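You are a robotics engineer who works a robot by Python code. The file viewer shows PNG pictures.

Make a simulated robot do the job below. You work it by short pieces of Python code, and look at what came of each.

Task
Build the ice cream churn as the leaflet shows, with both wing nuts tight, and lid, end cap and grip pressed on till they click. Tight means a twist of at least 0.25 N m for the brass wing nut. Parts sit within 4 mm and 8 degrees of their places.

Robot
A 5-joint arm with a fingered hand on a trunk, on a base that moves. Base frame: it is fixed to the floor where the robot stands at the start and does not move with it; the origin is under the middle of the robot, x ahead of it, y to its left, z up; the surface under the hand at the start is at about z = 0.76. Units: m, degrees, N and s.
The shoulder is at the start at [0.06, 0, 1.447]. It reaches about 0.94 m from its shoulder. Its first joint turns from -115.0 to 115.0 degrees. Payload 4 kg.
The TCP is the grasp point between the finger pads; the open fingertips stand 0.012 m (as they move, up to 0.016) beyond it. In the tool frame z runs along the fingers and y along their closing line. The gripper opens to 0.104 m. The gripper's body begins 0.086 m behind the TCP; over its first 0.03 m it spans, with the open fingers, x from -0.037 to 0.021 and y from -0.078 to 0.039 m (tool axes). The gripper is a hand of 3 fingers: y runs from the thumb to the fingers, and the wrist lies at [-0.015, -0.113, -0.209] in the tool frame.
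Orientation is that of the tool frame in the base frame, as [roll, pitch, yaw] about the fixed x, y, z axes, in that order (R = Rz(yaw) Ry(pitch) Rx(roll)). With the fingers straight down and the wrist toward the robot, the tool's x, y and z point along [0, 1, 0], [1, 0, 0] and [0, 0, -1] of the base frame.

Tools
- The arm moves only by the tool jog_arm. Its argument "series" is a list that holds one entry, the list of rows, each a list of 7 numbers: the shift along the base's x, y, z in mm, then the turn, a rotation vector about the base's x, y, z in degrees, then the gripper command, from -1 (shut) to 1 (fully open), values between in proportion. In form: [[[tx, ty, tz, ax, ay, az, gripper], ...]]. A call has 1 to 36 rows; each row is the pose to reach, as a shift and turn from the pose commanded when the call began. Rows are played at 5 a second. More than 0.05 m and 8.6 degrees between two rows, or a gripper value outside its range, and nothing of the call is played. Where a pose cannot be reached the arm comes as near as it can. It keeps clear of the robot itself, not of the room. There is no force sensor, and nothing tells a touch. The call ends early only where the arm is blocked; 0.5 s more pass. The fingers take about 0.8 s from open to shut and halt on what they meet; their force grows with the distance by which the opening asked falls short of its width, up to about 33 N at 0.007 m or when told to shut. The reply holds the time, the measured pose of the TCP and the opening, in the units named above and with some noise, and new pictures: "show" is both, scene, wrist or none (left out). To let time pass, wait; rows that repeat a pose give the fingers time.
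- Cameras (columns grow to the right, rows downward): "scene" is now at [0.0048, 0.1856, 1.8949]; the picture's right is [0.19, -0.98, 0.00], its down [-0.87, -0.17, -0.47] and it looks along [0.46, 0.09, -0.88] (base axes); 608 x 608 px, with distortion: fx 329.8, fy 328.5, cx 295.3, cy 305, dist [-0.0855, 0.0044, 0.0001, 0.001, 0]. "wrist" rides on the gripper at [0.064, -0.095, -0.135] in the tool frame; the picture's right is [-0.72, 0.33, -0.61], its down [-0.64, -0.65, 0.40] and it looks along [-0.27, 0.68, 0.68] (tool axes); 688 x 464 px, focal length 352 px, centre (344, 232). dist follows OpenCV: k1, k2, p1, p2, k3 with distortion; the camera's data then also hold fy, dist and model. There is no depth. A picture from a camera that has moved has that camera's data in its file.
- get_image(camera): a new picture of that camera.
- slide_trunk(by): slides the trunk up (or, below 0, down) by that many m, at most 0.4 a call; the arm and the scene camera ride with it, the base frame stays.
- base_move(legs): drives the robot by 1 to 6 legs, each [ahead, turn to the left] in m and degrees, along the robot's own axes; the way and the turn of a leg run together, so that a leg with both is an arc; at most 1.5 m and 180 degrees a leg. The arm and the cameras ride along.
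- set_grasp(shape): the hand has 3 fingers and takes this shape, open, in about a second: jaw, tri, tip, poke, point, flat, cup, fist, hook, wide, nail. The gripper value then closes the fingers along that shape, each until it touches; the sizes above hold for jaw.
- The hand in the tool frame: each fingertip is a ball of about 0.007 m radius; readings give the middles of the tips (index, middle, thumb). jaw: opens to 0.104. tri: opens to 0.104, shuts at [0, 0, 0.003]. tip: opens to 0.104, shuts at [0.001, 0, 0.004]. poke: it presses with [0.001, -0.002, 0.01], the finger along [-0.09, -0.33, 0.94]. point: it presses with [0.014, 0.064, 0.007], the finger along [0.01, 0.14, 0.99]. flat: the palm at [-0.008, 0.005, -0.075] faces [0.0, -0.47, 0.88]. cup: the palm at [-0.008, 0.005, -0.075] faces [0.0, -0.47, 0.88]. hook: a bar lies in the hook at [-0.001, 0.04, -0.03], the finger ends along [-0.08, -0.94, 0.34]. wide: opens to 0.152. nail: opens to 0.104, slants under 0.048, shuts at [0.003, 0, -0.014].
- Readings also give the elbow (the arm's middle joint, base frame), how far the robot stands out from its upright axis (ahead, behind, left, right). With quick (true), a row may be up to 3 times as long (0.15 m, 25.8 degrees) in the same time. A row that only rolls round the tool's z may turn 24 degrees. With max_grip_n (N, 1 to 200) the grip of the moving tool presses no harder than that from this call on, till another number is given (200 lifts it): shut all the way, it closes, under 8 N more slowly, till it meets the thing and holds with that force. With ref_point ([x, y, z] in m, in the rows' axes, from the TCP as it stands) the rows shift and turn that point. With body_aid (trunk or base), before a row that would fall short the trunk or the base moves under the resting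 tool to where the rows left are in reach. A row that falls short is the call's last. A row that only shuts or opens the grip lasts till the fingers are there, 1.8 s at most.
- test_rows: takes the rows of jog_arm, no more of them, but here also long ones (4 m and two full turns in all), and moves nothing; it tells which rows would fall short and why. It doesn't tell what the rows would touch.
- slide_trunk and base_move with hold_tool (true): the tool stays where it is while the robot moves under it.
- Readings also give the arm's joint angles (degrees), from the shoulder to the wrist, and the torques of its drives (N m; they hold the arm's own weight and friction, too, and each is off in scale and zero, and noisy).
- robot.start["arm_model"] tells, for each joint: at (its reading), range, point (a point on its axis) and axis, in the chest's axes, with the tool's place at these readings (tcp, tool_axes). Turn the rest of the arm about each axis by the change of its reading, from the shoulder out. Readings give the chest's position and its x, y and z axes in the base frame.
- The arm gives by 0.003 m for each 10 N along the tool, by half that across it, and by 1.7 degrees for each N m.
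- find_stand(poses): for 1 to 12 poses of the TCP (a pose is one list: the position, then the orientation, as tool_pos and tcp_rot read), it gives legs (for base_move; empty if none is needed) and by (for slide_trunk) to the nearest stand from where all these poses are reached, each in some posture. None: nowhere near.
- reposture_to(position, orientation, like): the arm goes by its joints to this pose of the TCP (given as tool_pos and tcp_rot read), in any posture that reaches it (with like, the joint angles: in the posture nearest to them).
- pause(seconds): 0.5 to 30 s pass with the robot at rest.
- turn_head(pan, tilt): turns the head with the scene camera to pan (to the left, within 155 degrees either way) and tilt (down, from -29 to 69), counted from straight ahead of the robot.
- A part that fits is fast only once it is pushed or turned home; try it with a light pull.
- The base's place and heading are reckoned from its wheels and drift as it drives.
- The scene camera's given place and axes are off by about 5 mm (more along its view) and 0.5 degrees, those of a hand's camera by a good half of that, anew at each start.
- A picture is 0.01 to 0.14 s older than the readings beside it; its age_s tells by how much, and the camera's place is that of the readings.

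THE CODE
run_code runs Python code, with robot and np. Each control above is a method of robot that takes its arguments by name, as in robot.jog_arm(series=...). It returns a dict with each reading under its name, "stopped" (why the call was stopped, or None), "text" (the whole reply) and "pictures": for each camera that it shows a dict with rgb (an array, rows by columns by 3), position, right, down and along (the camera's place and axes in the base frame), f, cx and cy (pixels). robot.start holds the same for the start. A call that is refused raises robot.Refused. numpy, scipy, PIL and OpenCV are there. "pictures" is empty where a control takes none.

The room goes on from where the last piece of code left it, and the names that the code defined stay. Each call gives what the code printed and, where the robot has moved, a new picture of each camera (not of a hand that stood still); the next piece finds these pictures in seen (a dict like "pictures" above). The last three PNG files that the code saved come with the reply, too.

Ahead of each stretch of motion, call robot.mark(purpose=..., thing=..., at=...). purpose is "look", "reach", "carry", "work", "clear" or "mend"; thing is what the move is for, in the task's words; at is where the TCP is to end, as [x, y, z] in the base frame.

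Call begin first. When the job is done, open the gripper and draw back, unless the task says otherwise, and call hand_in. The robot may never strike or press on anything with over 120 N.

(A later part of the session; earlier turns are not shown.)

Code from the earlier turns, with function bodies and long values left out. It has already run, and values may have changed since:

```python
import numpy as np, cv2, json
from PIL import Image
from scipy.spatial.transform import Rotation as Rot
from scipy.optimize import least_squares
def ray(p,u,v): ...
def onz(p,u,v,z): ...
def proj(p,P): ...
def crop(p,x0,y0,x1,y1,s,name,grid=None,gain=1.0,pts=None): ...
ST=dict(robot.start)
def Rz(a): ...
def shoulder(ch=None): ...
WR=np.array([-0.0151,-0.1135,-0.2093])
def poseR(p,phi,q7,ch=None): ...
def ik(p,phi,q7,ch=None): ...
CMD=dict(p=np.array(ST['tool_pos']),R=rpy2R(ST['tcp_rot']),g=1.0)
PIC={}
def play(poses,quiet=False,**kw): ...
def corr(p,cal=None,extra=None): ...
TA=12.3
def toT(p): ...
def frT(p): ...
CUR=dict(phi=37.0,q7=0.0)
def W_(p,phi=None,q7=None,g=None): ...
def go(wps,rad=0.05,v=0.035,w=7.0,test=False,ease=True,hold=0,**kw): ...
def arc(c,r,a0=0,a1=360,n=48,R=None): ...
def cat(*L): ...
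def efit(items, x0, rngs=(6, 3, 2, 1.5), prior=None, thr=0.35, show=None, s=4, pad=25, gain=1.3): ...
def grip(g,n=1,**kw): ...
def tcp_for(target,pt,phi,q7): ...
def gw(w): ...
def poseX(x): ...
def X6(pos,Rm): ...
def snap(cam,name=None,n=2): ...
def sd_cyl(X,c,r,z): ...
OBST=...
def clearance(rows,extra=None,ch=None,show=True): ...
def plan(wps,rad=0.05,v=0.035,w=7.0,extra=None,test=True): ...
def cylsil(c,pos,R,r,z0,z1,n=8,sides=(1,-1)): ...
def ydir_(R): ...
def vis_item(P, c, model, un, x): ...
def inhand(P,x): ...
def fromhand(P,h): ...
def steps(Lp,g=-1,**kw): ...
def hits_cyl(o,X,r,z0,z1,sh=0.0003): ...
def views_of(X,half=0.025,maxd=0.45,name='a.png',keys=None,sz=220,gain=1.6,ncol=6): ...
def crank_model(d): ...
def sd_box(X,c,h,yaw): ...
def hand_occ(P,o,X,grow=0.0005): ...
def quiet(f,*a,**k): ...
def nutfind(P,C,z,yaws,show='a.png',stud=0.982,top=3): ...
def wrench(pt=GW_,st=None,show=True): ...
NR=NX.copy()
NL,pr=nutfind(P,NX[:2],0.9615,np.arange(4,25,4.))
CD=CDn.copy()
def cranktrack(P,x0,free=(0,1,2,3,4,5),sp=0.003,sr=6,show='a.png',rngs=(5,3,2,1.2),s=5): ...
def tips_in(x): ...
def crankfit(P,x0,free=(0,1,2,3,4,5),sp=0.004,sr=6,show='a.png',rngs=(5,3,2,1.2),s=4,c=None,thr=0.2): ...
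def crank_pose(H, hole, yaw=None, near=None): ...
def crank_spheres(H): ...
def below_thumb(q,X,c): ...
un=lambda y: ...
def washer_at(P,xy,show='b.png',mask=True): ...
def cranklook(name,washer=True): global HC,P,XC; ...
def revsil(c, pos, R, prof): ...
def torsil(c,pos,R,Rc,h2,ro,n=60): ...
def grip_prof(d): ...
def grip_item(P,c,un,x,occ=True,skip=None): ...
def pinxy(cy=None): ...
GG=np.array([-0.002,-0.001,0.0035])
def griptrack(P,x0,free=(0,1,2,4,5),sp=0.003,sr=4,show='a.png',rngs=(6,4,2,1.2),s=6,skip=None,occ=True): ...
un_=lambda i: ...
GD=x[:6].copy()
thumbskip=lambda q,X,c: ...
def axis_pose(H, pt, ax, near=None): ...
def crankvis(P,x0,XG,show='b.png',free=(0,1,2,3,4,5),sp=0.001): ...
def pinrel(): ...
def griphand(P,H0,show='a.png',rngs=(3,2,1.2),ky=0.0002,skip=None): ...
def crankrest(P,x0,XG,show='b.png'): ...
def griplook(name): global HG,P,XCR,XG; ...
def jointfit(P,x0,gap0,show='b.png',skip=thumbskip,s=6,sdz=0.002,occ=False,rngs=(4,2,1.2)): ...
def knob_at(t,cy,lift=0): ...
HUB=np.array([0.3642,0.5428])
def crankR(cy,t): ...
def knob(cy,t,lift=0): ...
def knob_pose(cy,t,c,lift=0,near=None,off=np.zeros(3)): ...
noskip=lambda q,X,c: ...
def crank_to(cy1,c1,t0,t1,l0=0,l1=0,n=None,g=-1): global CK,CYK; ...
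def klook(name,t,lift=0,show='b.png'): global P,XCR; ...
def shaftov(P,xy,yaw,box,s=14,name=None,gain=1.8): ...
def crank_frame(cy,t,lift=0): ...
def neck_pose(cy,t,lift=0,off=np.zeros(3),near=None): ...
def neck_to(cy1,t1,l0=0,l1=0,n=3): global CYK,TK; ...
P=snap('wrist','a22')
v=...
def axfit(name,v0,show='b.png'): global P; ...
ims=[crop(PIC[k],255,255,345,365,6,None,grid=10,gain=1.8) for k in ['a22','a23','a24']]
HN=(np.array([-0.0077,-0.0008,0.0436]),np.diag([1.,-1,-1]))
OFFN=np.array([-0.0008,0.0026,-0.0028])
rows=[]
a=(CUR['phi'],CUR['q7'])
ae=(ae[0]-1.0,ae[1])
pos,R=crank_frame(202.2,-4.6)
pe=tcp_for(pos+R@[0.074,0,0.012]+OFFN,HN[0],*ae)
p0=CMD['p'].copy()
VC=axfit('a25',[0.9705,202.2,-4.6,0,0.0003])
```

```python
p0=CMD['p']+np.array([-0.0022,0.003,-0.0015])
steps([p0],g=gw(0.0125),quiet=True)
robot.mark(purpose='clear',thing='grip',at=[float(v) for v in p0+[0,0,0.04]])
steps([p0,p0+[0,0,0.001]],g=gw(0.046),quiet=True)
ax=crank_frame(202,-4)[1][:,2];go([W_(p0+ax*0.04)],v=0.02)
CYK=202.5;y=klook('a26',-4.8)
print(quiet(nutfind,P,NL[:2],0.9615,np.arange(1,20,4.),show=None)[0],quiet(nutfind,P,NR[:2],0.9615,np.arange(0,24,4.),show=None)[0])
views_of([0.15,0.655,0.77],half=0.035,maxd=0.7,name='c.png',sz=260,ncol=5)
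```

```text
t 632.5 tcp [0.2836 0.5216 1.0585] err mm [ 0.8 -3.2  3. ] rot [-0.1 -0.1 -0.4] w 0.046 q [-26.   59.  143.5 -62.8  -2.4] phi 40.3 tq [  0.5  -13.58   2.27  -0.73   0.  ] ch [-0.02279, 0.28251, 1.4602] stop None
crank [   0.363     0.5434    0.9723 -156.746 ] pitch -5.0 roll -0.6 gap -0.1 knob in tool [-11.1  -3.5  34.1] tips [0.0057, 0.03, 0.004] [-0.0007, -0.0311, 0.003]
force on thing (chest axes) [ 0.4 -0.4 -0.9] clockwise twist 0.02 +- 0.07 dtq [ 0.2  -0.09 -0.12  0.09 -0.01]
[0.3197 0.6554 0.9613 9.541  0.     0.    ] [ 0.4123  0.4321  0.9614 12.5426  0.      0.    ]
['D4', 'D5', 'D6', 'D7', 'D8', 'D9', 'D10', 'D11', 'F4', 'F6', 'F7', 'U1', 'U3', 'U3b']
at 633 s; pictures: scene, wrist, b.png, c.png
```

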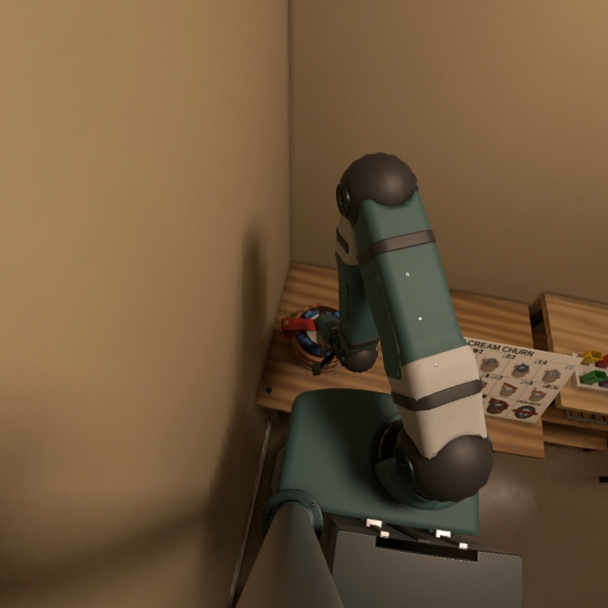

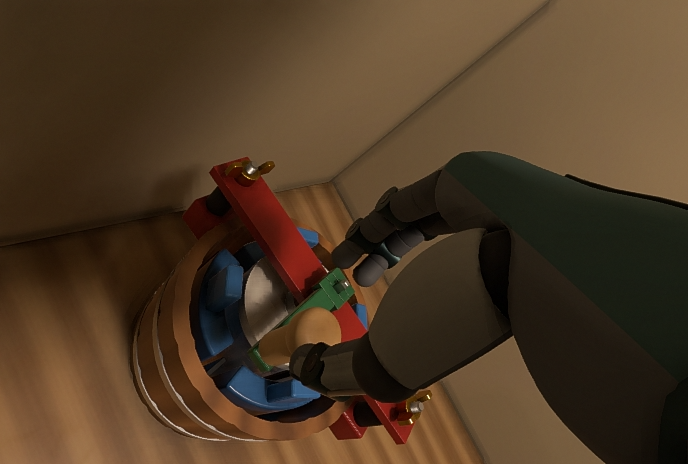

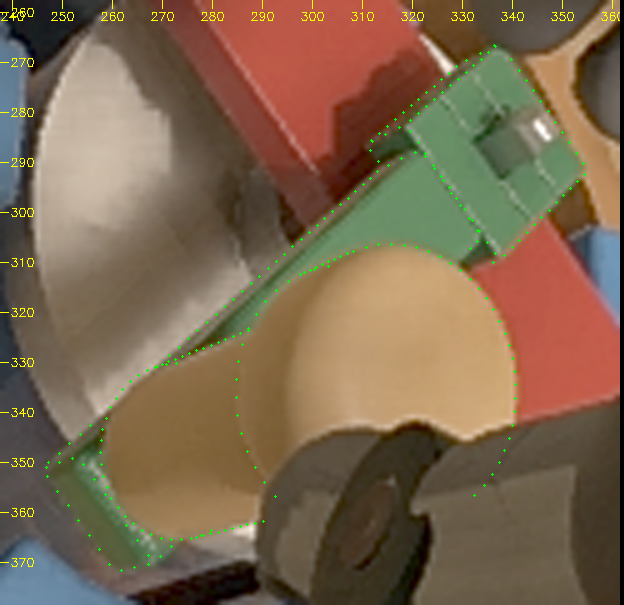

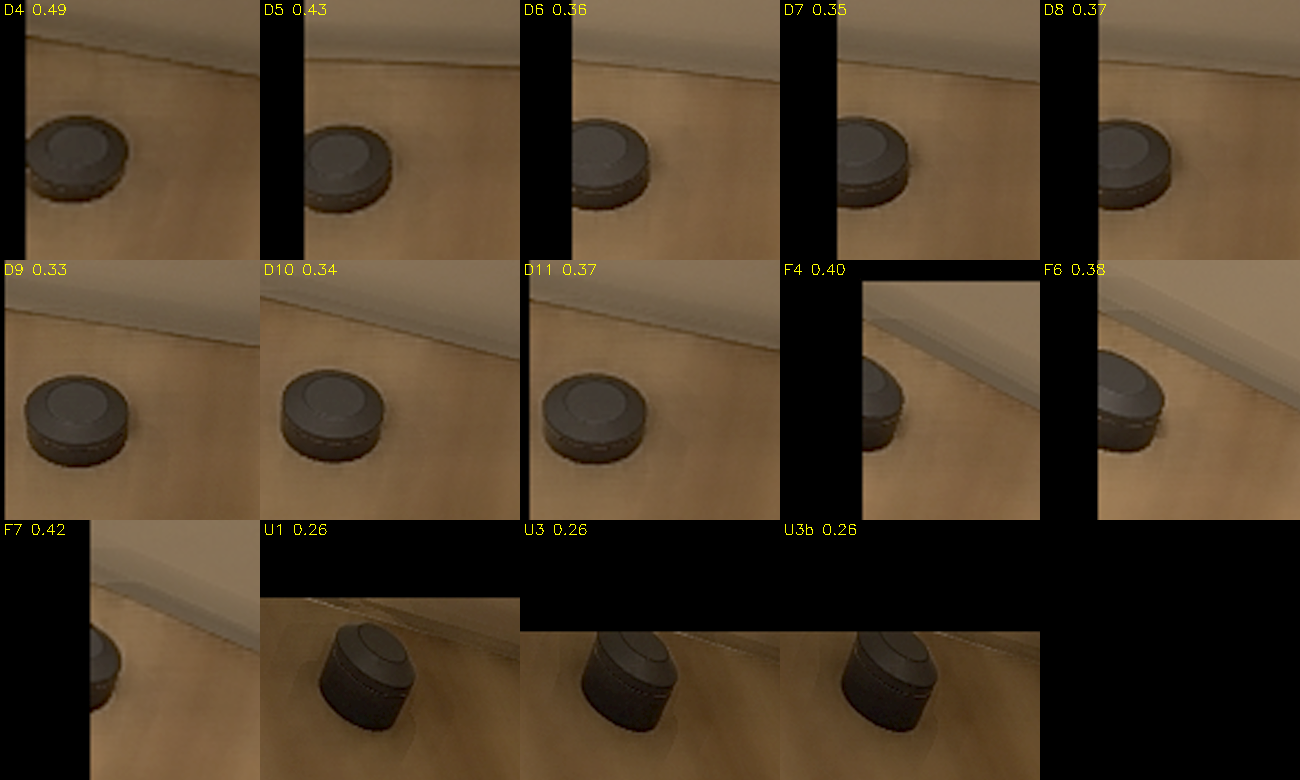

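```python
XCR=y[:6].copy();YG=y.copy()
A=shaftov(P,[0.3645,0.5435],203,(320,265,360,305),s=12);B=shaftov(PIC['a1'],[0.3640,0.5435],115.6,(170,180,210,220),s=12)
Image.fromarray(np.hstack([A,B])).save('b.png')
cap_prof=lambda d:([(d[0],0,d[1])],[(d[2],d[3])])
def cap_item(P,c,un,x,occ=True,skip=None):
    def pts(x):
        pos,R,d=un(x);a=cat(arc(np.zeros(3),d[0],n=44),arc(np.r_[0,0,d[1]],d[0],n=44),arc(np.r_[0,0,d[3]],d[2],n=30));s=cylsil({'position':R.T@(c['position']-pos)},np.zeros(3),np.eye(3),d[0],0.001,d[1]-0.001,8)
        return np.vstack([a[0],s[0]]),np.vstack([a[1],s[1]])
    pos,R,d=un(x);q,t=pts(x);o=R.T@(c['position']-pos);ok=~hits_cyl(o,q,d[0]-0.0003,0,d[1]-0.0002)
    for s in (0.3,0.6,0.95): ok&=~hits_cyl(o,q,d[0]+(d[2]-d[0])*s-0.0003,0,d[1]+(d[3]-d[1])*s-0.0002)
    if occ: ok&=~hand_occ(P,c['position'],q@R.T+pos)
    if skip is not None: ok&=~skip(q,q@R.T+pos,c)
    def m(x):
        pos,R,d=un(x);q,t=pts(x);return q[ok]@R.T+pos,t[ok]@R.T
    return (c,m)
for k,uv in [('D9',None),('U1',None)]:
    print(k,proj(corr(PIC[k]),np.array([[0.15,0.655,0.77]])))
ims=[]
for k in ['D9','D10','U1']:
    u,v_=proj(corr(PIC[k]),np.array([[0.145,0.652,0.77]]))[0].astype(int);x0=max(u-35,0);y0=max(v_-35,0);ims.append(crop(PIC[k],x0,y0,x0+70,y0+70,7,None,grid=10,gain=1.9))
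Image.fromarray(np.hstack(ims)).save('c.png')
```

```text
D9 [[ 46.488  207.4825]]
U1 [[204.0548  22.97  ]]
at 633 s; pictures: b.png, c.png
```

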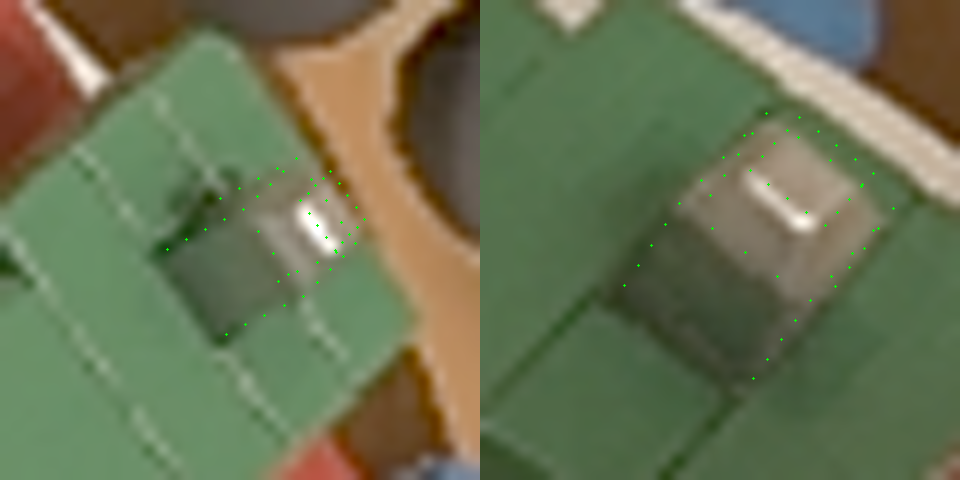

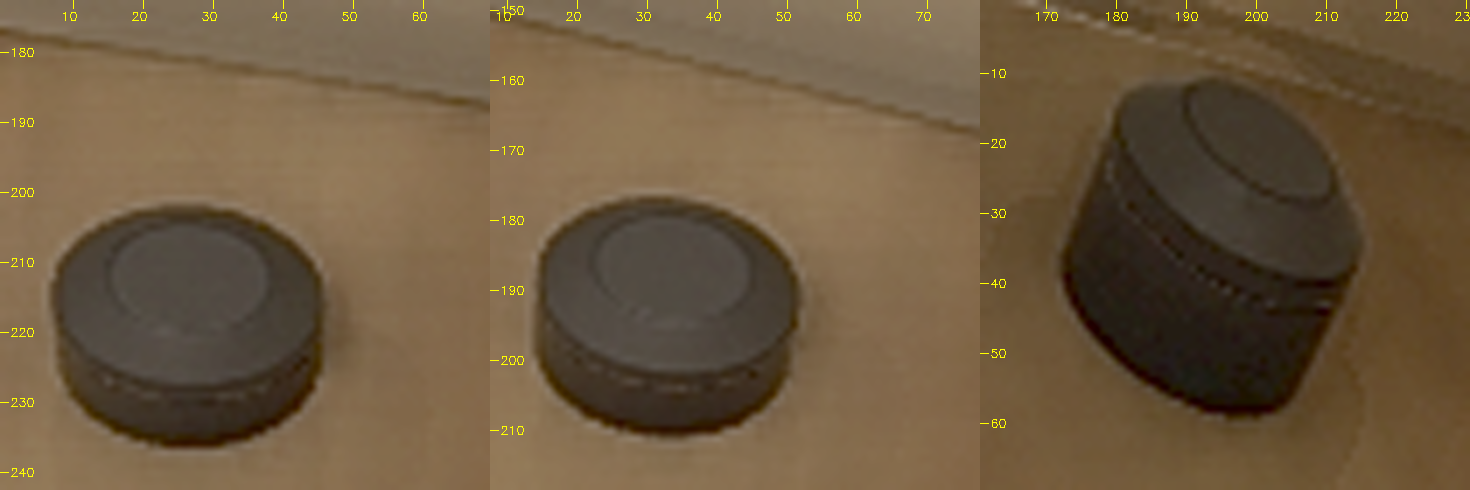

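```python
c0=onz(corr(PIC['D9']),26.5,212.3,0.778);print(c0,onz(corr(PIC['U1']),200.3,19.8,0.778))
keys=['U1','D9','D10','D11'];x0=np.r_[0.011,0.0145,0.0065,0.018,c0[:2],c0[:2]];x=x0.copy()
un_=lambda i:(lambda x:(np.r_[x[4:6] if i==0 else x[6:8],0.760],np.eye(3),x[:4]))
for it in range(3):
    items=[cap_item(PIC[k],corr(PIC[k]),un_(i),x,occ=False) for i,k in enumerate(keys)]
    x=efit(items,x,rngs=(7,4,2,1.2) if it==0 else (2,1.2),prior=lambda x:(x-x0)/0.004*0.5,show='a.png' if it==2 else None,s=6,pad=6,gain=1.9,thr=0.1)
KD=x[:4].copy();CAP=x[4:6].copy();print(toT(np.r_[CAP,0.76]) if callable(toT) else '')
```

```text
[0.1428 0.6436 0.778 ] [0.1435 0.6447 0.778 ]
code95:3: RuntimeWarning: invalid value encountered in sqrt
  return cat(*[seg(pos+a*z0+r*(s*e+k*np.sqrt(1-s*s)*t),pos+a*z1+r*(s*e+k*np.sqrt(1-s*s)*t),n,0) for k in sides])
fit [0.0098 0.0153 0.0097 0.0153 0.1433 0.6436 0.143  0.6433] sd [0.     0.0001 0.     0.0001 0.0001 0.0001 0.     0.0001] med px 0.21 n 472
fit [0.0098 0.0153 0.0097 0.0153 0.1433 0.6436 0.143  0.6433] sd [0.     0.0001 0.     0.0001 0.0001 0.0001 0.     0.0001] med px 0.21 n 472
fit [0.0098 0.0153 0.0097 0.0153 0.1433 0.6436 0.143  0.6433] sd [0.     0.0001 0.     0.0001 0.0001 0.0001 0.     0.0001] med px 0.21 n 472
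[0.2771 0.5983 0.76  ]
at 633 s; pictures: a.png
```

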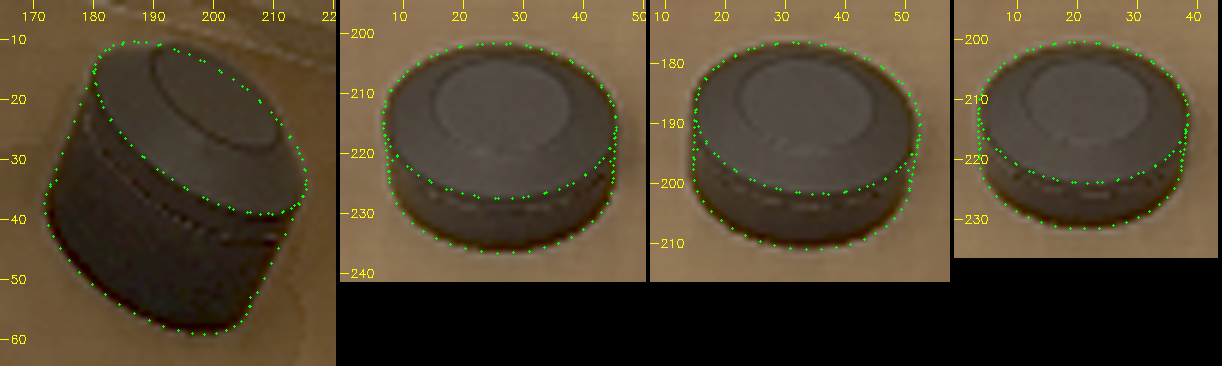

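```python
KD=np.array([0.0099,0.0153,0.0058,0.0185]);CYK=203.2
for k,uvs in [('D9',[(5,177.3),(30,181),(65,186.6)]),('D10',[(12,152),(40,158),(72,166.5)])]: print(k,[np.round(toT(onz(corr(PIC[k]),*uv,0.76))[1],4) for uv in uvs])
KNOB=knob(CYK,-5);OBST['knob']=lambda X:sd_cyl(X,KNOB[:2],0.015,1.033)
TJ=np.array([[0.006,0.012,0.0037],[-0.011,0.012,0.004],[0,-0.016,0.003]]);GC=np.array([-0.0022,-0.001,0.0035])
for a in [(38,0),(42,0),(45,0),(40,8),(43,8),(41,14)]:
    p=tcp_for(np.r_[CAP,0.7705],GC,*a);R=poseR(p,*a)[0];b=clearance([(p,R,gw(0.03))],show=False)
    p2=tcp_for(np.r_[HUB,0.992],GC,*a);b2=clearance([(p2,poseR(p2,*a)[0],gw(0.03))],show=False)
    print(a,'tips',np.round((TJ@R.T+p)[:,2]*1e3-760,1),np.round(ik(p,*a)),{k:(round(b[k][0]*1e3),int(b[k][2])) for k in ['left wall','tub']},'at shaft: knob',round(b2['knob'][0]*1e3),int(b2['knob'][2]))
```

```text
D9 [np.float64(0.6332), np.float64(0.6334), np.float64(0.6333)]
D10 [np.float64(0.632), np.float64(0.6329), np.float64(0.6326)]
(38, 0) tips [10.5 10.2 10.7] [-57. 106.  91. -55.   0.] {'left wall': (3, 3), 'tub': (94, 18)} at shaft: knob 13 11
(42, 0) tips [11.4 11.1  9.7] [-57. 108.  91. -61.   0.] {'left wall': (6, 3), 'tub': (95, 18)} at shaft: knob 9 11
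(45, 0) tips [12.1 11.8  8.9] [-57. 110.  90. -65.   0.] {'left wall': (8, 3), 'tub': (96, 17)} at shaft: knob 6 11
(40, 8) tips [11.7  9.8 10.5] [-56. 107.  91. -58.   8.] {'left wall': (10, 3), 'tub': (90, 17)} at shaft: knob 11 11
(43, 8) tips [12.4 10.5  9.7] [-56. 109.  91. -62.   8.] {'left wall': (12, 3), 'tub': (90, 17)} at shaft: knob 8 11
(41, 14) tips [12.3  9.3 10.5] [-55. 108.  91. -60.  14.] {'left wall': (15, 3), 'tub': (84, 16)} at shaft: knob 10 11
at 633 s; pictures: none, as the robot has not moved
```

```python
obs={'Z1':[(440,0),(327,147)],'Z3':[(432,0),(352,102)],'a14':[(620,1),(352,192)],'Y5':[(483,0),(376,192)],'Z5':[(411,0),(311,157)],'a13':[(365,0),(315,200)],'X11':[(181,35),(186,0)],'a1':[(276,0),(231,78)]}
def f(x):
    r=[]
    for k,uvs in obs.items():
        if k=='X11': continue
        c=corr(PIC[k]);C=frT(np.r_[x,0.76])[:2]
        for uv in uvs:
            o,d=ray(c,*uv);d2=d[:2]/np.linalg.norm(d[:2]);v=C-o[:2];r.append(d2[0]*v[1]-d2[1]*v[0])
    return np.array(r)
s=least_squares(f,[0.838,0.645]);print(s.x,np.round(s.fun*1e3,1),np.sqrt(np.diag(np.linalg.inv(s.jac.T@s.jac)))*s.fun.std())
for k in ['Z1','Z3','Z5','a1']: print(k,np.round(toT(corr(PIC[k])['position']),3))
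P=snap('scene','S10');c=corr(P);pts=np.array([frT([0.838,0.645,z]) for z in np.linspace(0.76,1.6,15)]);crop(P,240,0,340,430,3,'a.png',gain=1.5,pts=proj(c,np.vstack([pts,[frT([x_,0.633,0.76]) for x_ in np.linspace(0.225,0.82,10)],[np.r_[CAP,0.775]]])));
```

```text
[0.8165 0.6373] [-2.9  1.  -2.9 -2.3 -1.8 -0.7  1.8  0.5  0.3  0.4 -0.2  4.3  1.4  1.2] [0.006  0.0018]
Z1 [0.563 0.571 0.975]
Z3 [0.562 0.567 0.914]
Z5 [0.365 0.506 1.166]
a1 [0.354 0.412 1.165]
at 633 s; pictures: a.png
```

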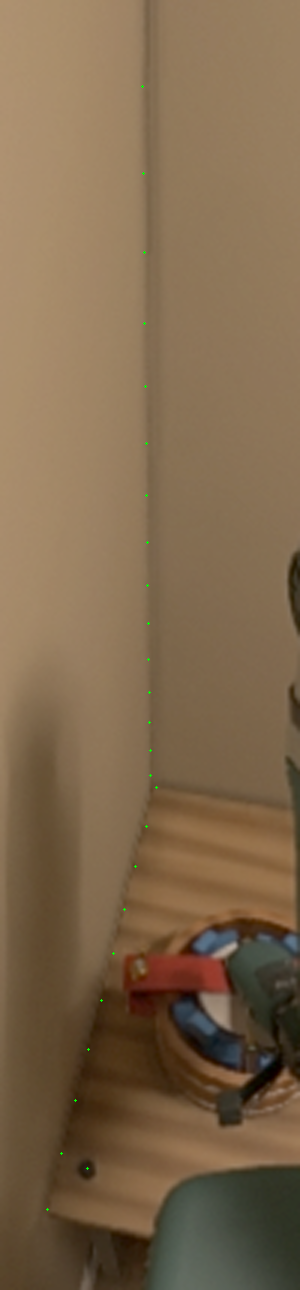

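```python
OBST['left wall']=lambda X:0.637-(X@Rz(TA))[:,1]
OBST['lugL']=lambda X:sd_cyl(X,NL[:2],0.028,0.9615)
for a in [(42,16),(43.5,18),(44,21)]:
    p=tcp_for(np.r_[CAP,0.7708],GC,*a);R=poseR(p,*a)[0];b=clearance([(p,R,gw(0.03))],show=False)
    p2=tcp_for(np.r_[HUB,0.992],GC,*a);b2=clearance([(p2,poseR(p2,*a)[0],gw(0.03))],show=False)
    print(a,'tips',np.round((TJ@R.T+p)[:,2]*1e3-760,1),np.round(ik(p,*a)),'c',round(ydir_(R)),{k:(round(b[k][0]*1e3),int(b[k][2])) for k in ['left wall','tub']},'at shaft: knob',round(b2['knob'][0]*1e3),int(b2['knob'][2]))
aK=(43.5,18.0);pK=tcp_for(np.r_[CAP,0.7708],GC,*aK);NW=frT([0,1,0])[:3]*1.0;NW=np.array([-np.sin(np.radians(TA)),np.cos(np.radians(TA)),0])
hovK=pK+[0,0,0.035]-NW*0.008
wps=[W_([0.235,0.565,1.05],41,4,gw(0.04)),W_([0.165,0.605,0.95],*aK,gw(0.032)),W_(hovK+[0,0,0.05]-NW*0.008),W_(hovK)]
rows=plan(wps,rad=0.06)
```

```text
(42, 16) tips [13.   9.5 10.7] [-55. 109.  91. -61.  16.] c 56 {'left wall': (9, 3), 'tub': (83, 16)} at shaft: knob 9 11
(43.5, 18) tips [13.5  9.6 10.5] [-55. 110.  90. -63.  18.] c 55 {'left wall': (11, 3), 'tub': (81, 16)} at shaft: knob 8 11
(44, 21) tips [13.8  9.2 10.6] [-55. 110.  90. -64.  21.] c 52 {'left wall': (14, 3), 'tub': (78, 16)} at shaft: knob 7 11
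{'left wall': (19, 10, 3), 'table': (37, 10, 8), 'knob': (22, 0, 8)}
11 rows; every row is in reach
at 633 s; pictures: scene, wrist
```

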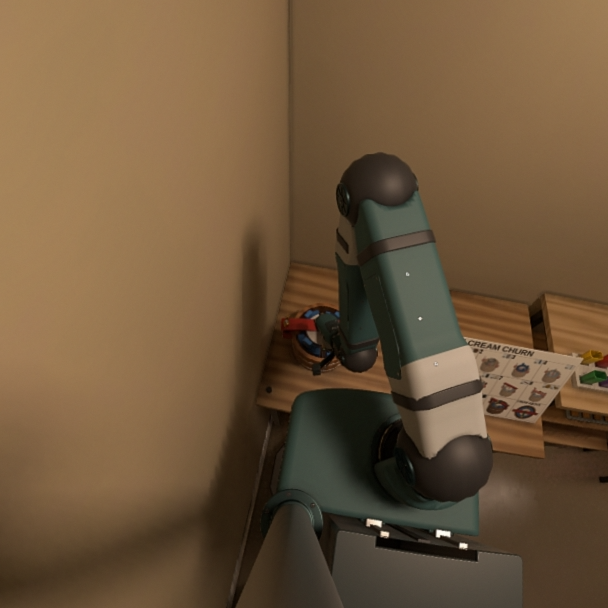

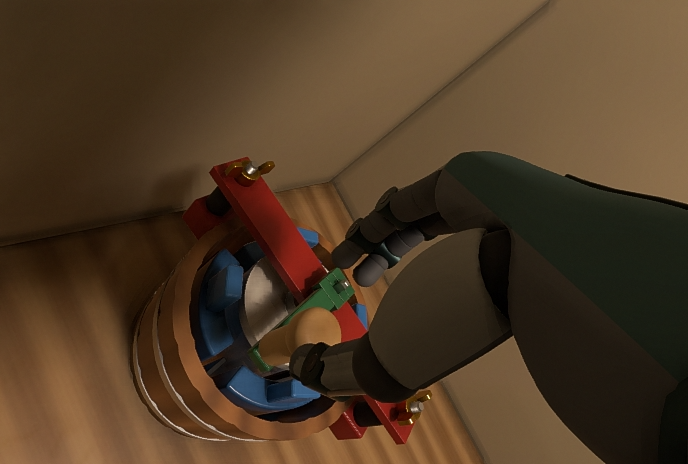

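```python
def elbow_of(p,R):
    wr=p+R@WR;s=shoulder();v=wr-s;D=np.linalg.norm(v);up=np.cross(np.cross(v,[0,0,1]),v);up/=np.linalg.norm(up);a=(0.34135**2-0.35659**2+D*D)/(2*D);return s+v/D*a+up*np.sqrt(0.34135**2-a*a)
aK=(42.,16.);pK=tcp_for(np.r_[CAP,0.7703],GC,*aK);hovK=pK+[0,0,0.03]-NW*0.006
wps=[W_([0.235,0.565,1.05],41,4,gw(0.04)),W_([0.165,0.605,0.95],*aK,gw(0.032)),W_(hovK+[0,0,0.05]-NW*0.008),W_(hovK)]
rows=plan(wps,rad=0.06)+[(pK,poseR(pK,*aK)[0],0)]
ec=np.array([0.637-toT(elbow_of(p,R))[1] for p,R,g in rows]);print('elbow centre to wall',np.round(ec,3),'now',ST['elbow'],elbow_of(CMD['p'],CMD['R']))
if ec.min()>0.08:
    robot.mark(purpose='reach',thing='end cap',at=[float(v) for v in pK]);go(wps,rad=0.06)
    def captrack(P,x0,free=(0,1),sp=0.004,sr=4,show='a.png',rngs=(8,5,3,2,1.2),s=9,skip=None,occ=True):
        c=corr(P);x0=np.r_[x0,0,0,0][:6].astype(float);free=list(free);sd=np.array([sp,sp,sp,1,np.radians(sr),np.radians(sr)])[free]
        def full(y): x=x0.copy();x[free]=y;return x
        un=lambda y:(*poseX(full(y)),KD);y=x0[free]
        for k in range(2): y=efit([cap_item(P,c,un,y,occ,skip)],y,rngs=rngs if k==0 else (1.5,1.2),prior=lambda y:(y-x0[free])/sd*0.5,show=show if k else None,s=s,pad=14,gain=2.2,thr=0.1)
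        return full(y)
    P=snap('wrist','b1');XK=captrack(P,np.r_[CAP,0.760]);print(XK,tips_in(XK));wrench(GC)
```

```text
{'left wall': (15, 10, 3), 'table': (32, 10, 8), 'knob': (22, 0, 8)}
11 rows; every row is in reach
elbow centre to wall [0.197 0.17  0.144 0.123 0.106 0.093 0.084 0.081 0.081 0.085 0.088 0.095] now [0.27271, 0.4942, 1.6019] [0.2728 0.4983 1.6003]
t 635.3 tcp [0.1445 0.6364 0.8072] err mm [ 0.8 -2.8  3. ] rot [-0.1 -0.1 -0.2] w 0.0327 q [-54.5 103.6  98.8 -64.4  15.9] phi 42.0 tq [  0.58 -14.85   2.58  -0.9   -0.04] ch [-0.02289, 0.28251, 1.4603] stop None
fit [0.1445 0.6433] sd [0.0001 0.0001] med px 0.27 n 100
fit [0.1445 0.6433] sd [0.0001 0.0001] med px 0.28 n 98
[0.1445 0.6433 0.76   0.     0.     0.    ] [[  6.9  15.7  45.4]
 [ 21.5   6.9  43.2]
 [-13.6 -26.3  43. ]]
force on thing (chest axes) [ 0.5 -0.8  1.1] clockwise twist -0.03 +- 0.06 dtq [ 0.28 -0.57  0.17 -0.06 -0.04]
at 635 s; pictures: scene, wrist, a.png
```

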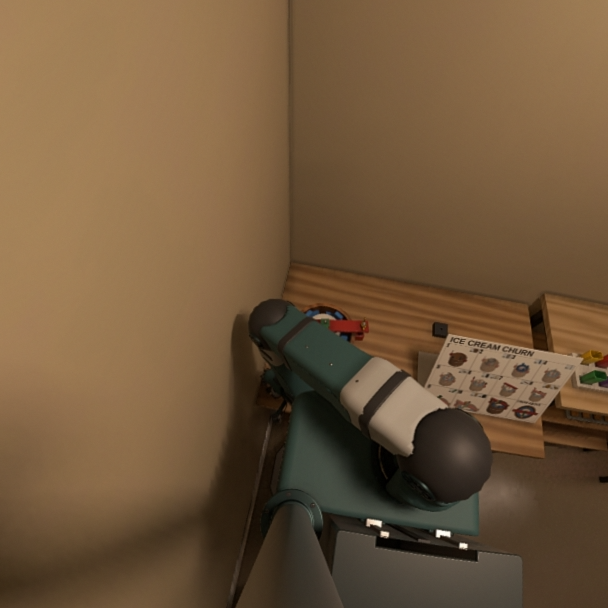

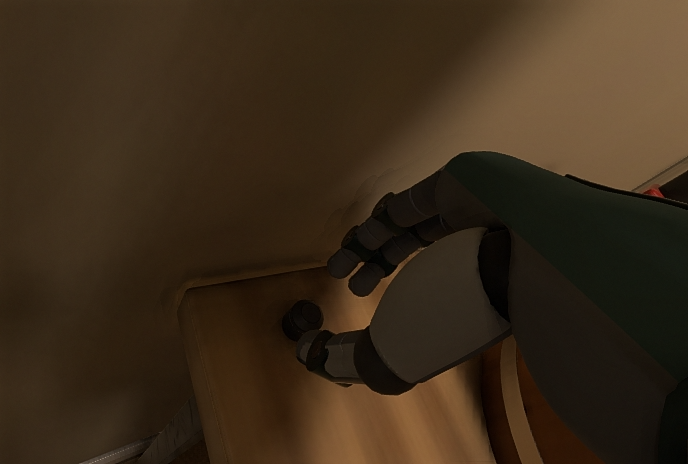

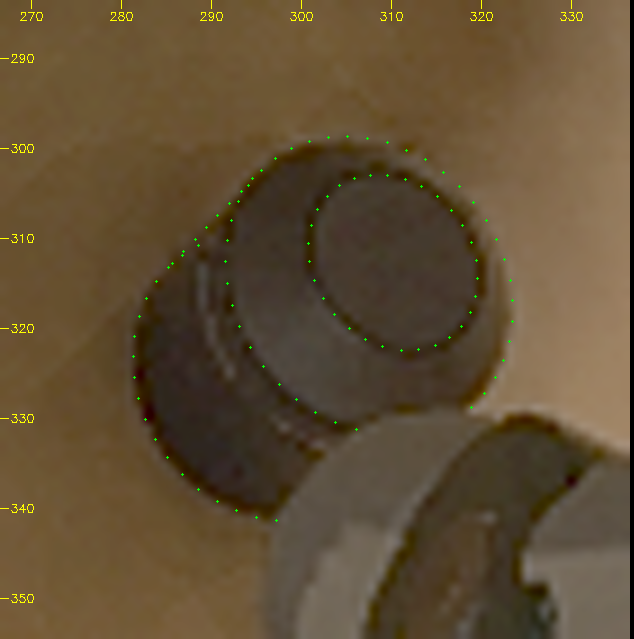

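```python
CAP=XK[:2].copy();GC=np.array([-0.0015,-0.0012,0.0035]);pK=tcp_for(np.r_[CAP,0.7706],GC,*aK)+[-0.0007,0.0024,-0.0027]
go([W_(pK+[0,0,0.018],*aK),W_(pK,*aK,gw(0.029))],rad=0.008,v=0.012)
P=snap('wrist','b2');wrench(GC)
keys=['b1','b2'];x0=np.r_[KD,CAP,CAP];x=x0.copy();un_=lambda i:(lambda x:(np.r_[x[4+2*i:6+2*i],0.760],np.eye(3),x[:4]))
for it in range(3): x=efit([cap_item(PIC[k],corr(PIC[k]),un_(i),x) for i,k in enumerate(keys)],x,rngs=(4,2,1.2) if it==0 else (1.5,1.2),prior=lambda x:(x-x0)/0.002*0.5,show='a.png' if it==2 else None,s=9,pad=10,gain=2.2,thr=0.1)
KD=x[:4].copy();XK=np.r_[x[6:8],0.760,0,0,0];h=inhand(P,XK);print(tips_in(XK),'axis in tool',np.round((h[0]+h[1][:,2]*0.0105)*1e3,1))
```

```text
t 636.7 tcp [0.144  0.6444 0.7743] err mm [ 0.4 -2.6  2.6] rot [ 0.1 -0.1 -0.1] w 0.0288 q [-55.1 108.7  90.6 -61.4  16. ] phi 42.1 tq [  0.46 -13.93   2.28  -0.66   0.01] ch [-0.02289, 0.28251, 1.4603] stop None
force on thing (chest axes) [ 0.  -0.5 -0.7] clockwise twist 0.05 +- 0.06 dtq [0.16 0.24 0.27 0.18 0.01]
fit [0.0099 0.0145 0.0062 0.0189 0.1445 0.6434 0.1445 0.643 ] sd [0.     0.0002 0.0001 0.0002 0.0001 0.0001 0.0001 0.0001] med px 0.19 n 210
fit [0.0099 0.0145 0.0062 0.0189 0.1445 0.6434 0.1445 0.643 ] sd [0.     0.0002 0.0001 0.0002 0.0001 0.0001 0.0001 0.0001] med px 0.19 n 209
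fit [0.0099 0.0145 0.0062 0.0189 0.1445 0.6434 0.1445 0.643 ] sd [0.     0.0002 0.0001 0.0002 0.0001 0.0001 0.0001 0.0001] med px 0.19 n 209
[[  6.   22.5  12.7]
 [ 21.   14.4   9.5]
 [-12.6 -15.3   9.4]] axis in tool [-1.7 -0.7  3.3]
at 637 s; pictures: scene, wrist, a.png
```

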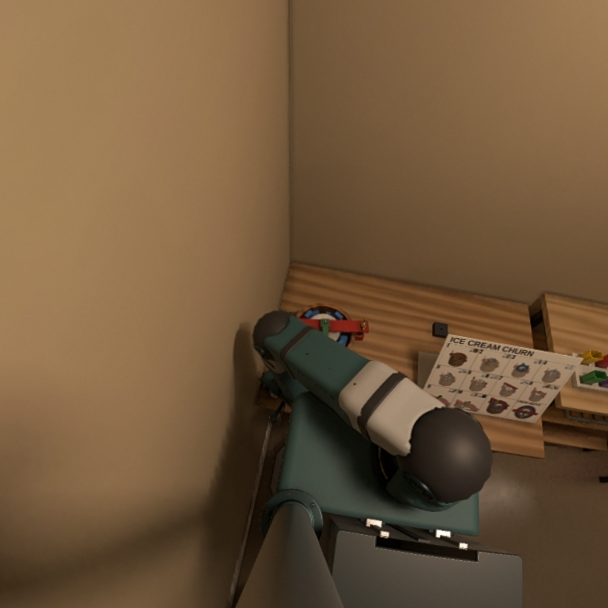

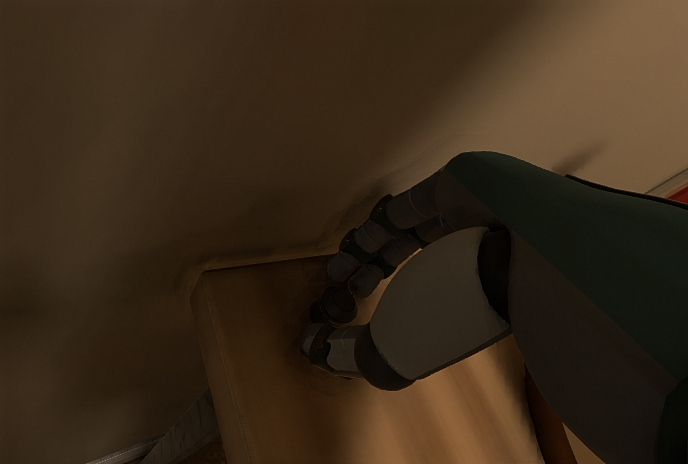

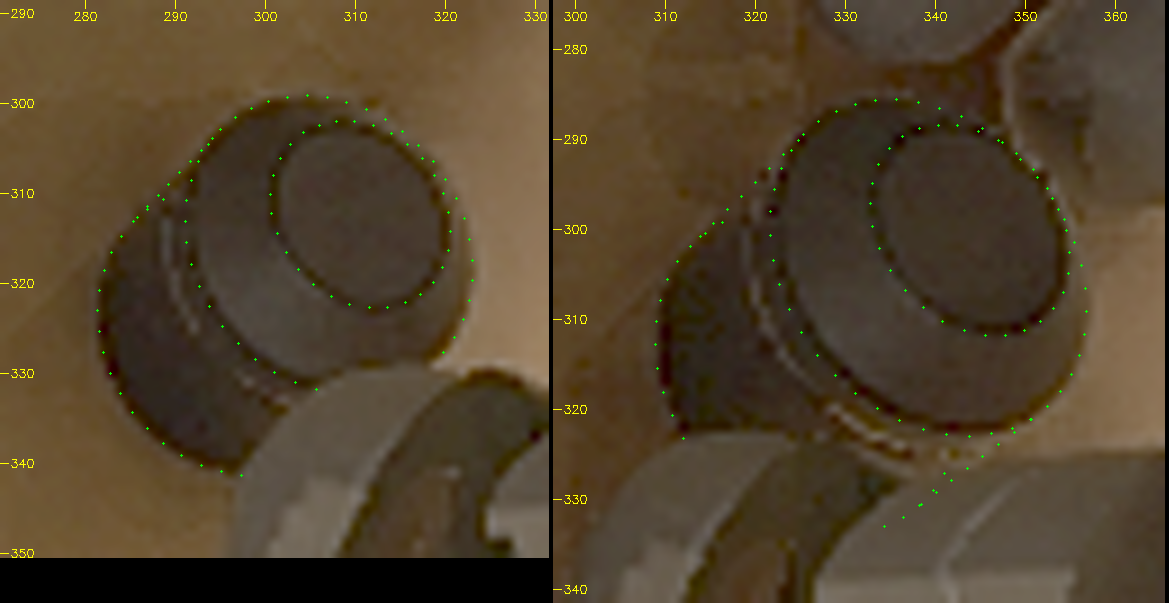

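```python
p0=CMD['p']-CMD['R'][:,1]*0.0015+[0,0,-0.0006]
steps([p0],g=gw(0.024),quiet=True);grip(-1,max_grip_n=9);print(ST['fingertips'])
P=snap('wrist','b3')
capskip=lambda q,X,c:proj(c,X)[:,1]>np.interp(proj(c,X)[:,0],[300,305,312,322,333,342,365,372],[400,325,313,310,310,315,313,308])
XK=captrack(P,XK,free=(0,1,4,5),rngs=(6,4,2,1.2),skip=capskip,occ=False,show='b.png');HK=inhand(P,XK);print(XK,np.degrees(XK[4:]),tips_in(XK))
if np.abs(np.degrees(XK[4:])).max()<8:
    robot.mark(purpose='carry',thing='end cap',at=[float(HUB[0]),float(HUB[1]),0.996])
    steps([p0+[0,0,0.004],p0+[0,0,0.013]-NW*0.003,p0+[0,0,0.025]-NW*0.008]);print(ST['fingertips'])
    P=snap('wrist','b4');XK=captrack(P,fromhand(P,HK),free=(0,1,4,5),rngs=(4,2,1.2),skip=capskip,occ=False);h=inhand(P,XK);print(XK,np.degrees(XK[4:]),tips_in(XK),'slip',np.round((h[0]-HK[0])*1e3,1))
```

```text
t 638.8 tcp [0.1436 0.6425 0.7742] err mm [ 0.8 -3.2  3.2] rot [-0.  -0.1 -0.1] w 0.0114 q [-55.  108.8  90.7 -61.5  15.9] phi 42.0 tq [  0.51 -13.61   1.35  -0.73  -0.05] ch [-0.02309, 0.28231, 1.4602] stop None
[[0.0057, 0.0109, 0.0044], [-0.0117, 0.0128, 0.0044], [0.0002, -0.0137, 0.003]]
fit [0.1455 0.6416 0.0295 0.0246] sd [0.0002 0.0002 0.0118 0.0117] med px 0.29 n 82
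fit [0.1454 0.6416 0.0286 0.0408] sd [0.0002 0.0002 0.0121 0.0143] med px 0.31 n 79
[0.1454 0.6416 0.76   0.     0.0286 0.0408] [1.6379 2.3392] [[ -1.5  14.1  11.2]
 [ 14.    6.2   9. ]
 [-10.4  -9.5  10.2]]
t 640.0 tcp [0.1452 0.6351 0.7991] err mm [ 0.7 -2.8  3.1] rot [-0.1 -0.2 -0. ] w 0.0115 q [-54.3 104.8  97.3 -64.1  15.7] phi 42.0 tq [  0.08 -14.08   2.18  -0.76   0.02] ch [-0.02299, 0.28261, 1.4602] stop None
[[0.0057, 0.0109, 0.0044], [-0.0117, 0.0128, 0.0044], [0.0002, -0.0137, 0.003]]
fit [0.1469 0.6343 0.0469 0.092 ] sd [0.0001 0.0001 0.0089 0.0096] med px 0.26 n 79
fit [0.1469 0.6342 0.0456 0.0935] sd [0.0001 0.0001 0.0088 0.0094] med px 0.26 n 79
[ 0.1469  0.6342  0.7856 -0.6336  0.0456  0.0935] [2.6113 5.3598] [[ -1.8  14.1  10.2]
 [ 13.8   6.2   9. ]
 [-10.7  -9.5   9.1]] slip [ 0.4 -0.   0.1]
at 640 s; pictures: scene, wrist, b.png, a.png
```

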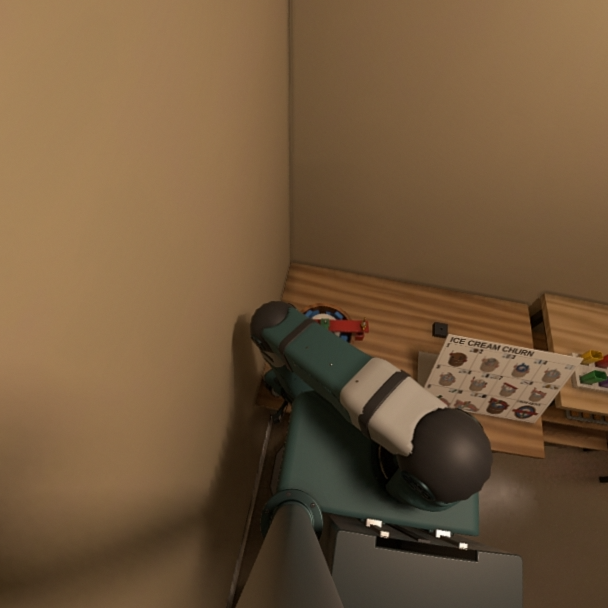

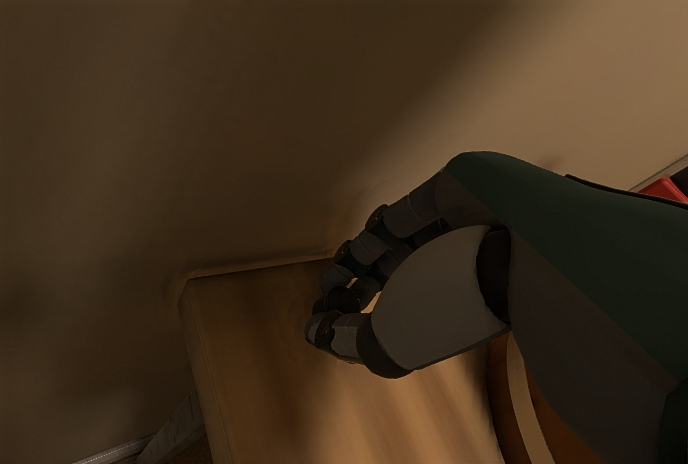

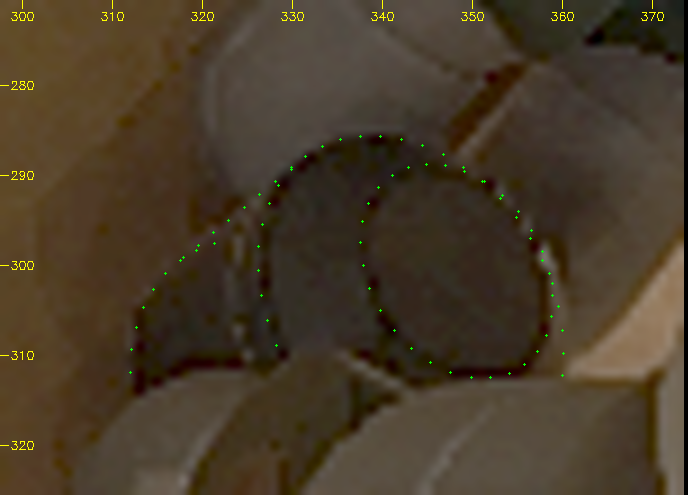

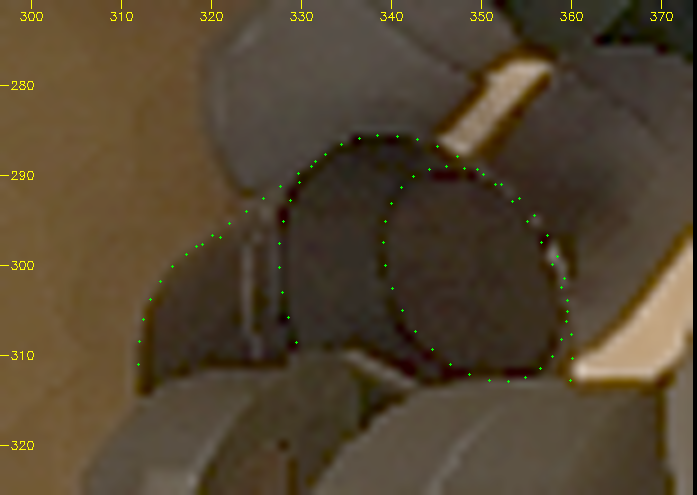

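```python
XK[4:]=[0.03,0.05];HK=inhand(P,XK);SH=np.array([0.3647,0.5435]);UP=np.array([0,0,1.])
ph,a0,a1=axis_pose(HK,np.r_[SH,1.0053]+[-0.0004,0.002,-0.002],UP);print(ph,a0,a1)
OBST['crank']=lambda X:sd_box(X,np.r_[(SH+KNOB[:2])/2,0.975],np.array([0.053,0.013,0.008]),CYK)
KS=np.array([[*(HK[0]+HK[1][:,2]*0.009),0.012]])
wps=[W_([0.155,0.612,0.90]),W_([0.21,0.59,1.045],40,a1+2),W_([0.315,0.575,1.075],a0,a1),W_(ph+[0,0,0.022]),W_(ph)]
rows=plan(wps,rad=0.06,extra=KS);print(np.round([0.637-toT(elbow_of(p,R))[1] for p,R,g in rows],3))
```

```text
[0.3629 0.5476 1.0168] 41.56344032313704 10.649050303926916
{'left wall': (22, 2, 36), 'table': (33, 0, 29), 'shaft': (7, 13, 29), 'bar': (39, 13, 29), 'washer': (31, 13, 29), 'knob': (27, 13, 11), 'crank': (17, 13, 29)}
14 rows; every row is in reach
[0.089 0.085 0.084 0.087 0.093 0.104 0.118 0.138 0.162 0.185 0.206 0.223 0.234 0.232]
at 640 s; pictures: scene, wrist
```

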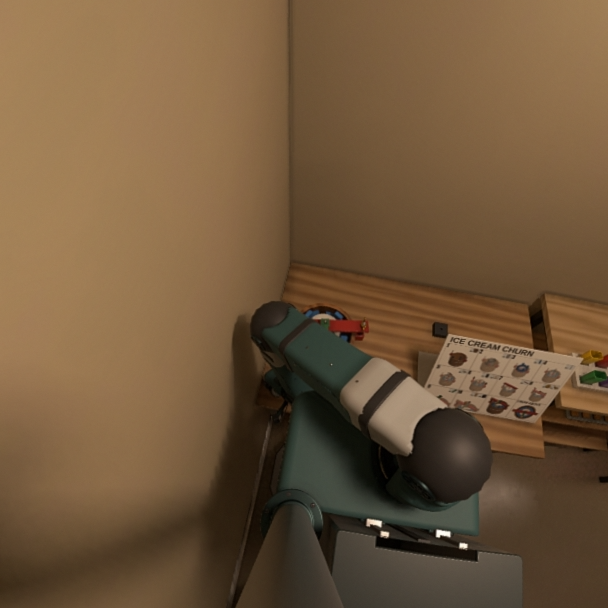

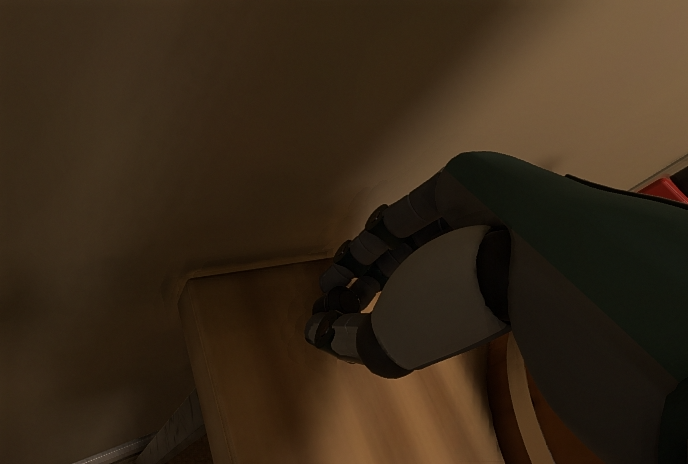

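```python
go(wps,rad=0.06);print(ST['fingertips'])
def caphand(P,H0,show='a.png',rngs=(3,2,1.2),ky=0.0004,sr=0.1,fix=None):
    c=corr(P);a=H0[1][:,2];k=H0[0]+a*0.010;y0=np.array([k[0],k[2],a[0],a[1]])
    def full(y):
        a=np.array([y[2],y[3],-np.sqrt(1-y[2]**2-y[3]**2)]);f=np.array([y[0],ky,y[1]])-a*0.010;ax=P['tR']@a
        return P['tp']+P['tR']@f,Rot.align_vectors([ax],[[0,0,1]])[0].as_matrix()
    un=lambda y:(*full(y),KD);y=y0.copy()
    for k in range(2): y=efit([cap_item(P,c,un,y,False,capskip)],y,rngs=rngs if k==0 else (1.5,1.2),prior=lambda y:(y-y0)/[0.003,0.003,sr,sr]*0.5,show=show if k else None,s=10,pad=12,gain=2.0,thr=0.1)
    return X6(*full(y))
print('ky before',(HK[0]+HK[1][:,2]*0.010))
P=snap('wrist','b5');XK=caphand(P,HK,ky=(HK[0]+HK[1][:,2]*0.010)[1]);h=inhand(P,XK);print(XK,np.degrees(XK[4:]),tips_in(XK),np.hypot(*tips_in(XK)[:,:2].T),h[0]-HK[0])
crop(P,230,270,400,440,5,'b.png',grid=10,gain=1.7);
```

```text
t 643.2 tcp [0.3641 0.5448 1.02  ] err mm [ 1.2 -2.8  3.3] rot [-0.1 -0.1 -0.2] w 0.0102 q [-20.2  64.7 128.3 -54.6  10.5] phi 41.6 tq [  0.59 -15.71   1.58  -0.7    0.05] ch [-0.02299, 0.28251, 1.4603] stop None
[[0.0057, 0.0109, 0.0044], [-0.0117, 0.0128, 0.0044], [0.0002, -0.0137, 0.003]]
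ky before [-0.0029  0.0001  0.0031]
fit [-0.0033  0.0028  0.0878  0.0445] sd [0.0001 0.0001 0.0079 0.0112] med px 0.23 n 79
fit [-0.0033  0.0028  0.0873  0.039 ] sd [0.0001 0.0001 0.0079 0.0111] med px 0.25 n 80
[ 0.3656  0.5431  1.0066  0.      0.0436 -0.0137] [ 2.499  -0.7869] [[  6.   12.5   9.9]
 [ 15.3  -2.2   8.5]
 [-13.7  -3.2   9.9]] [13.8654 15.4574 14.0688] [-0.      0.0003 -0.0003]
at 643 s; pictures: scene, wrist, a.png, b.png
```

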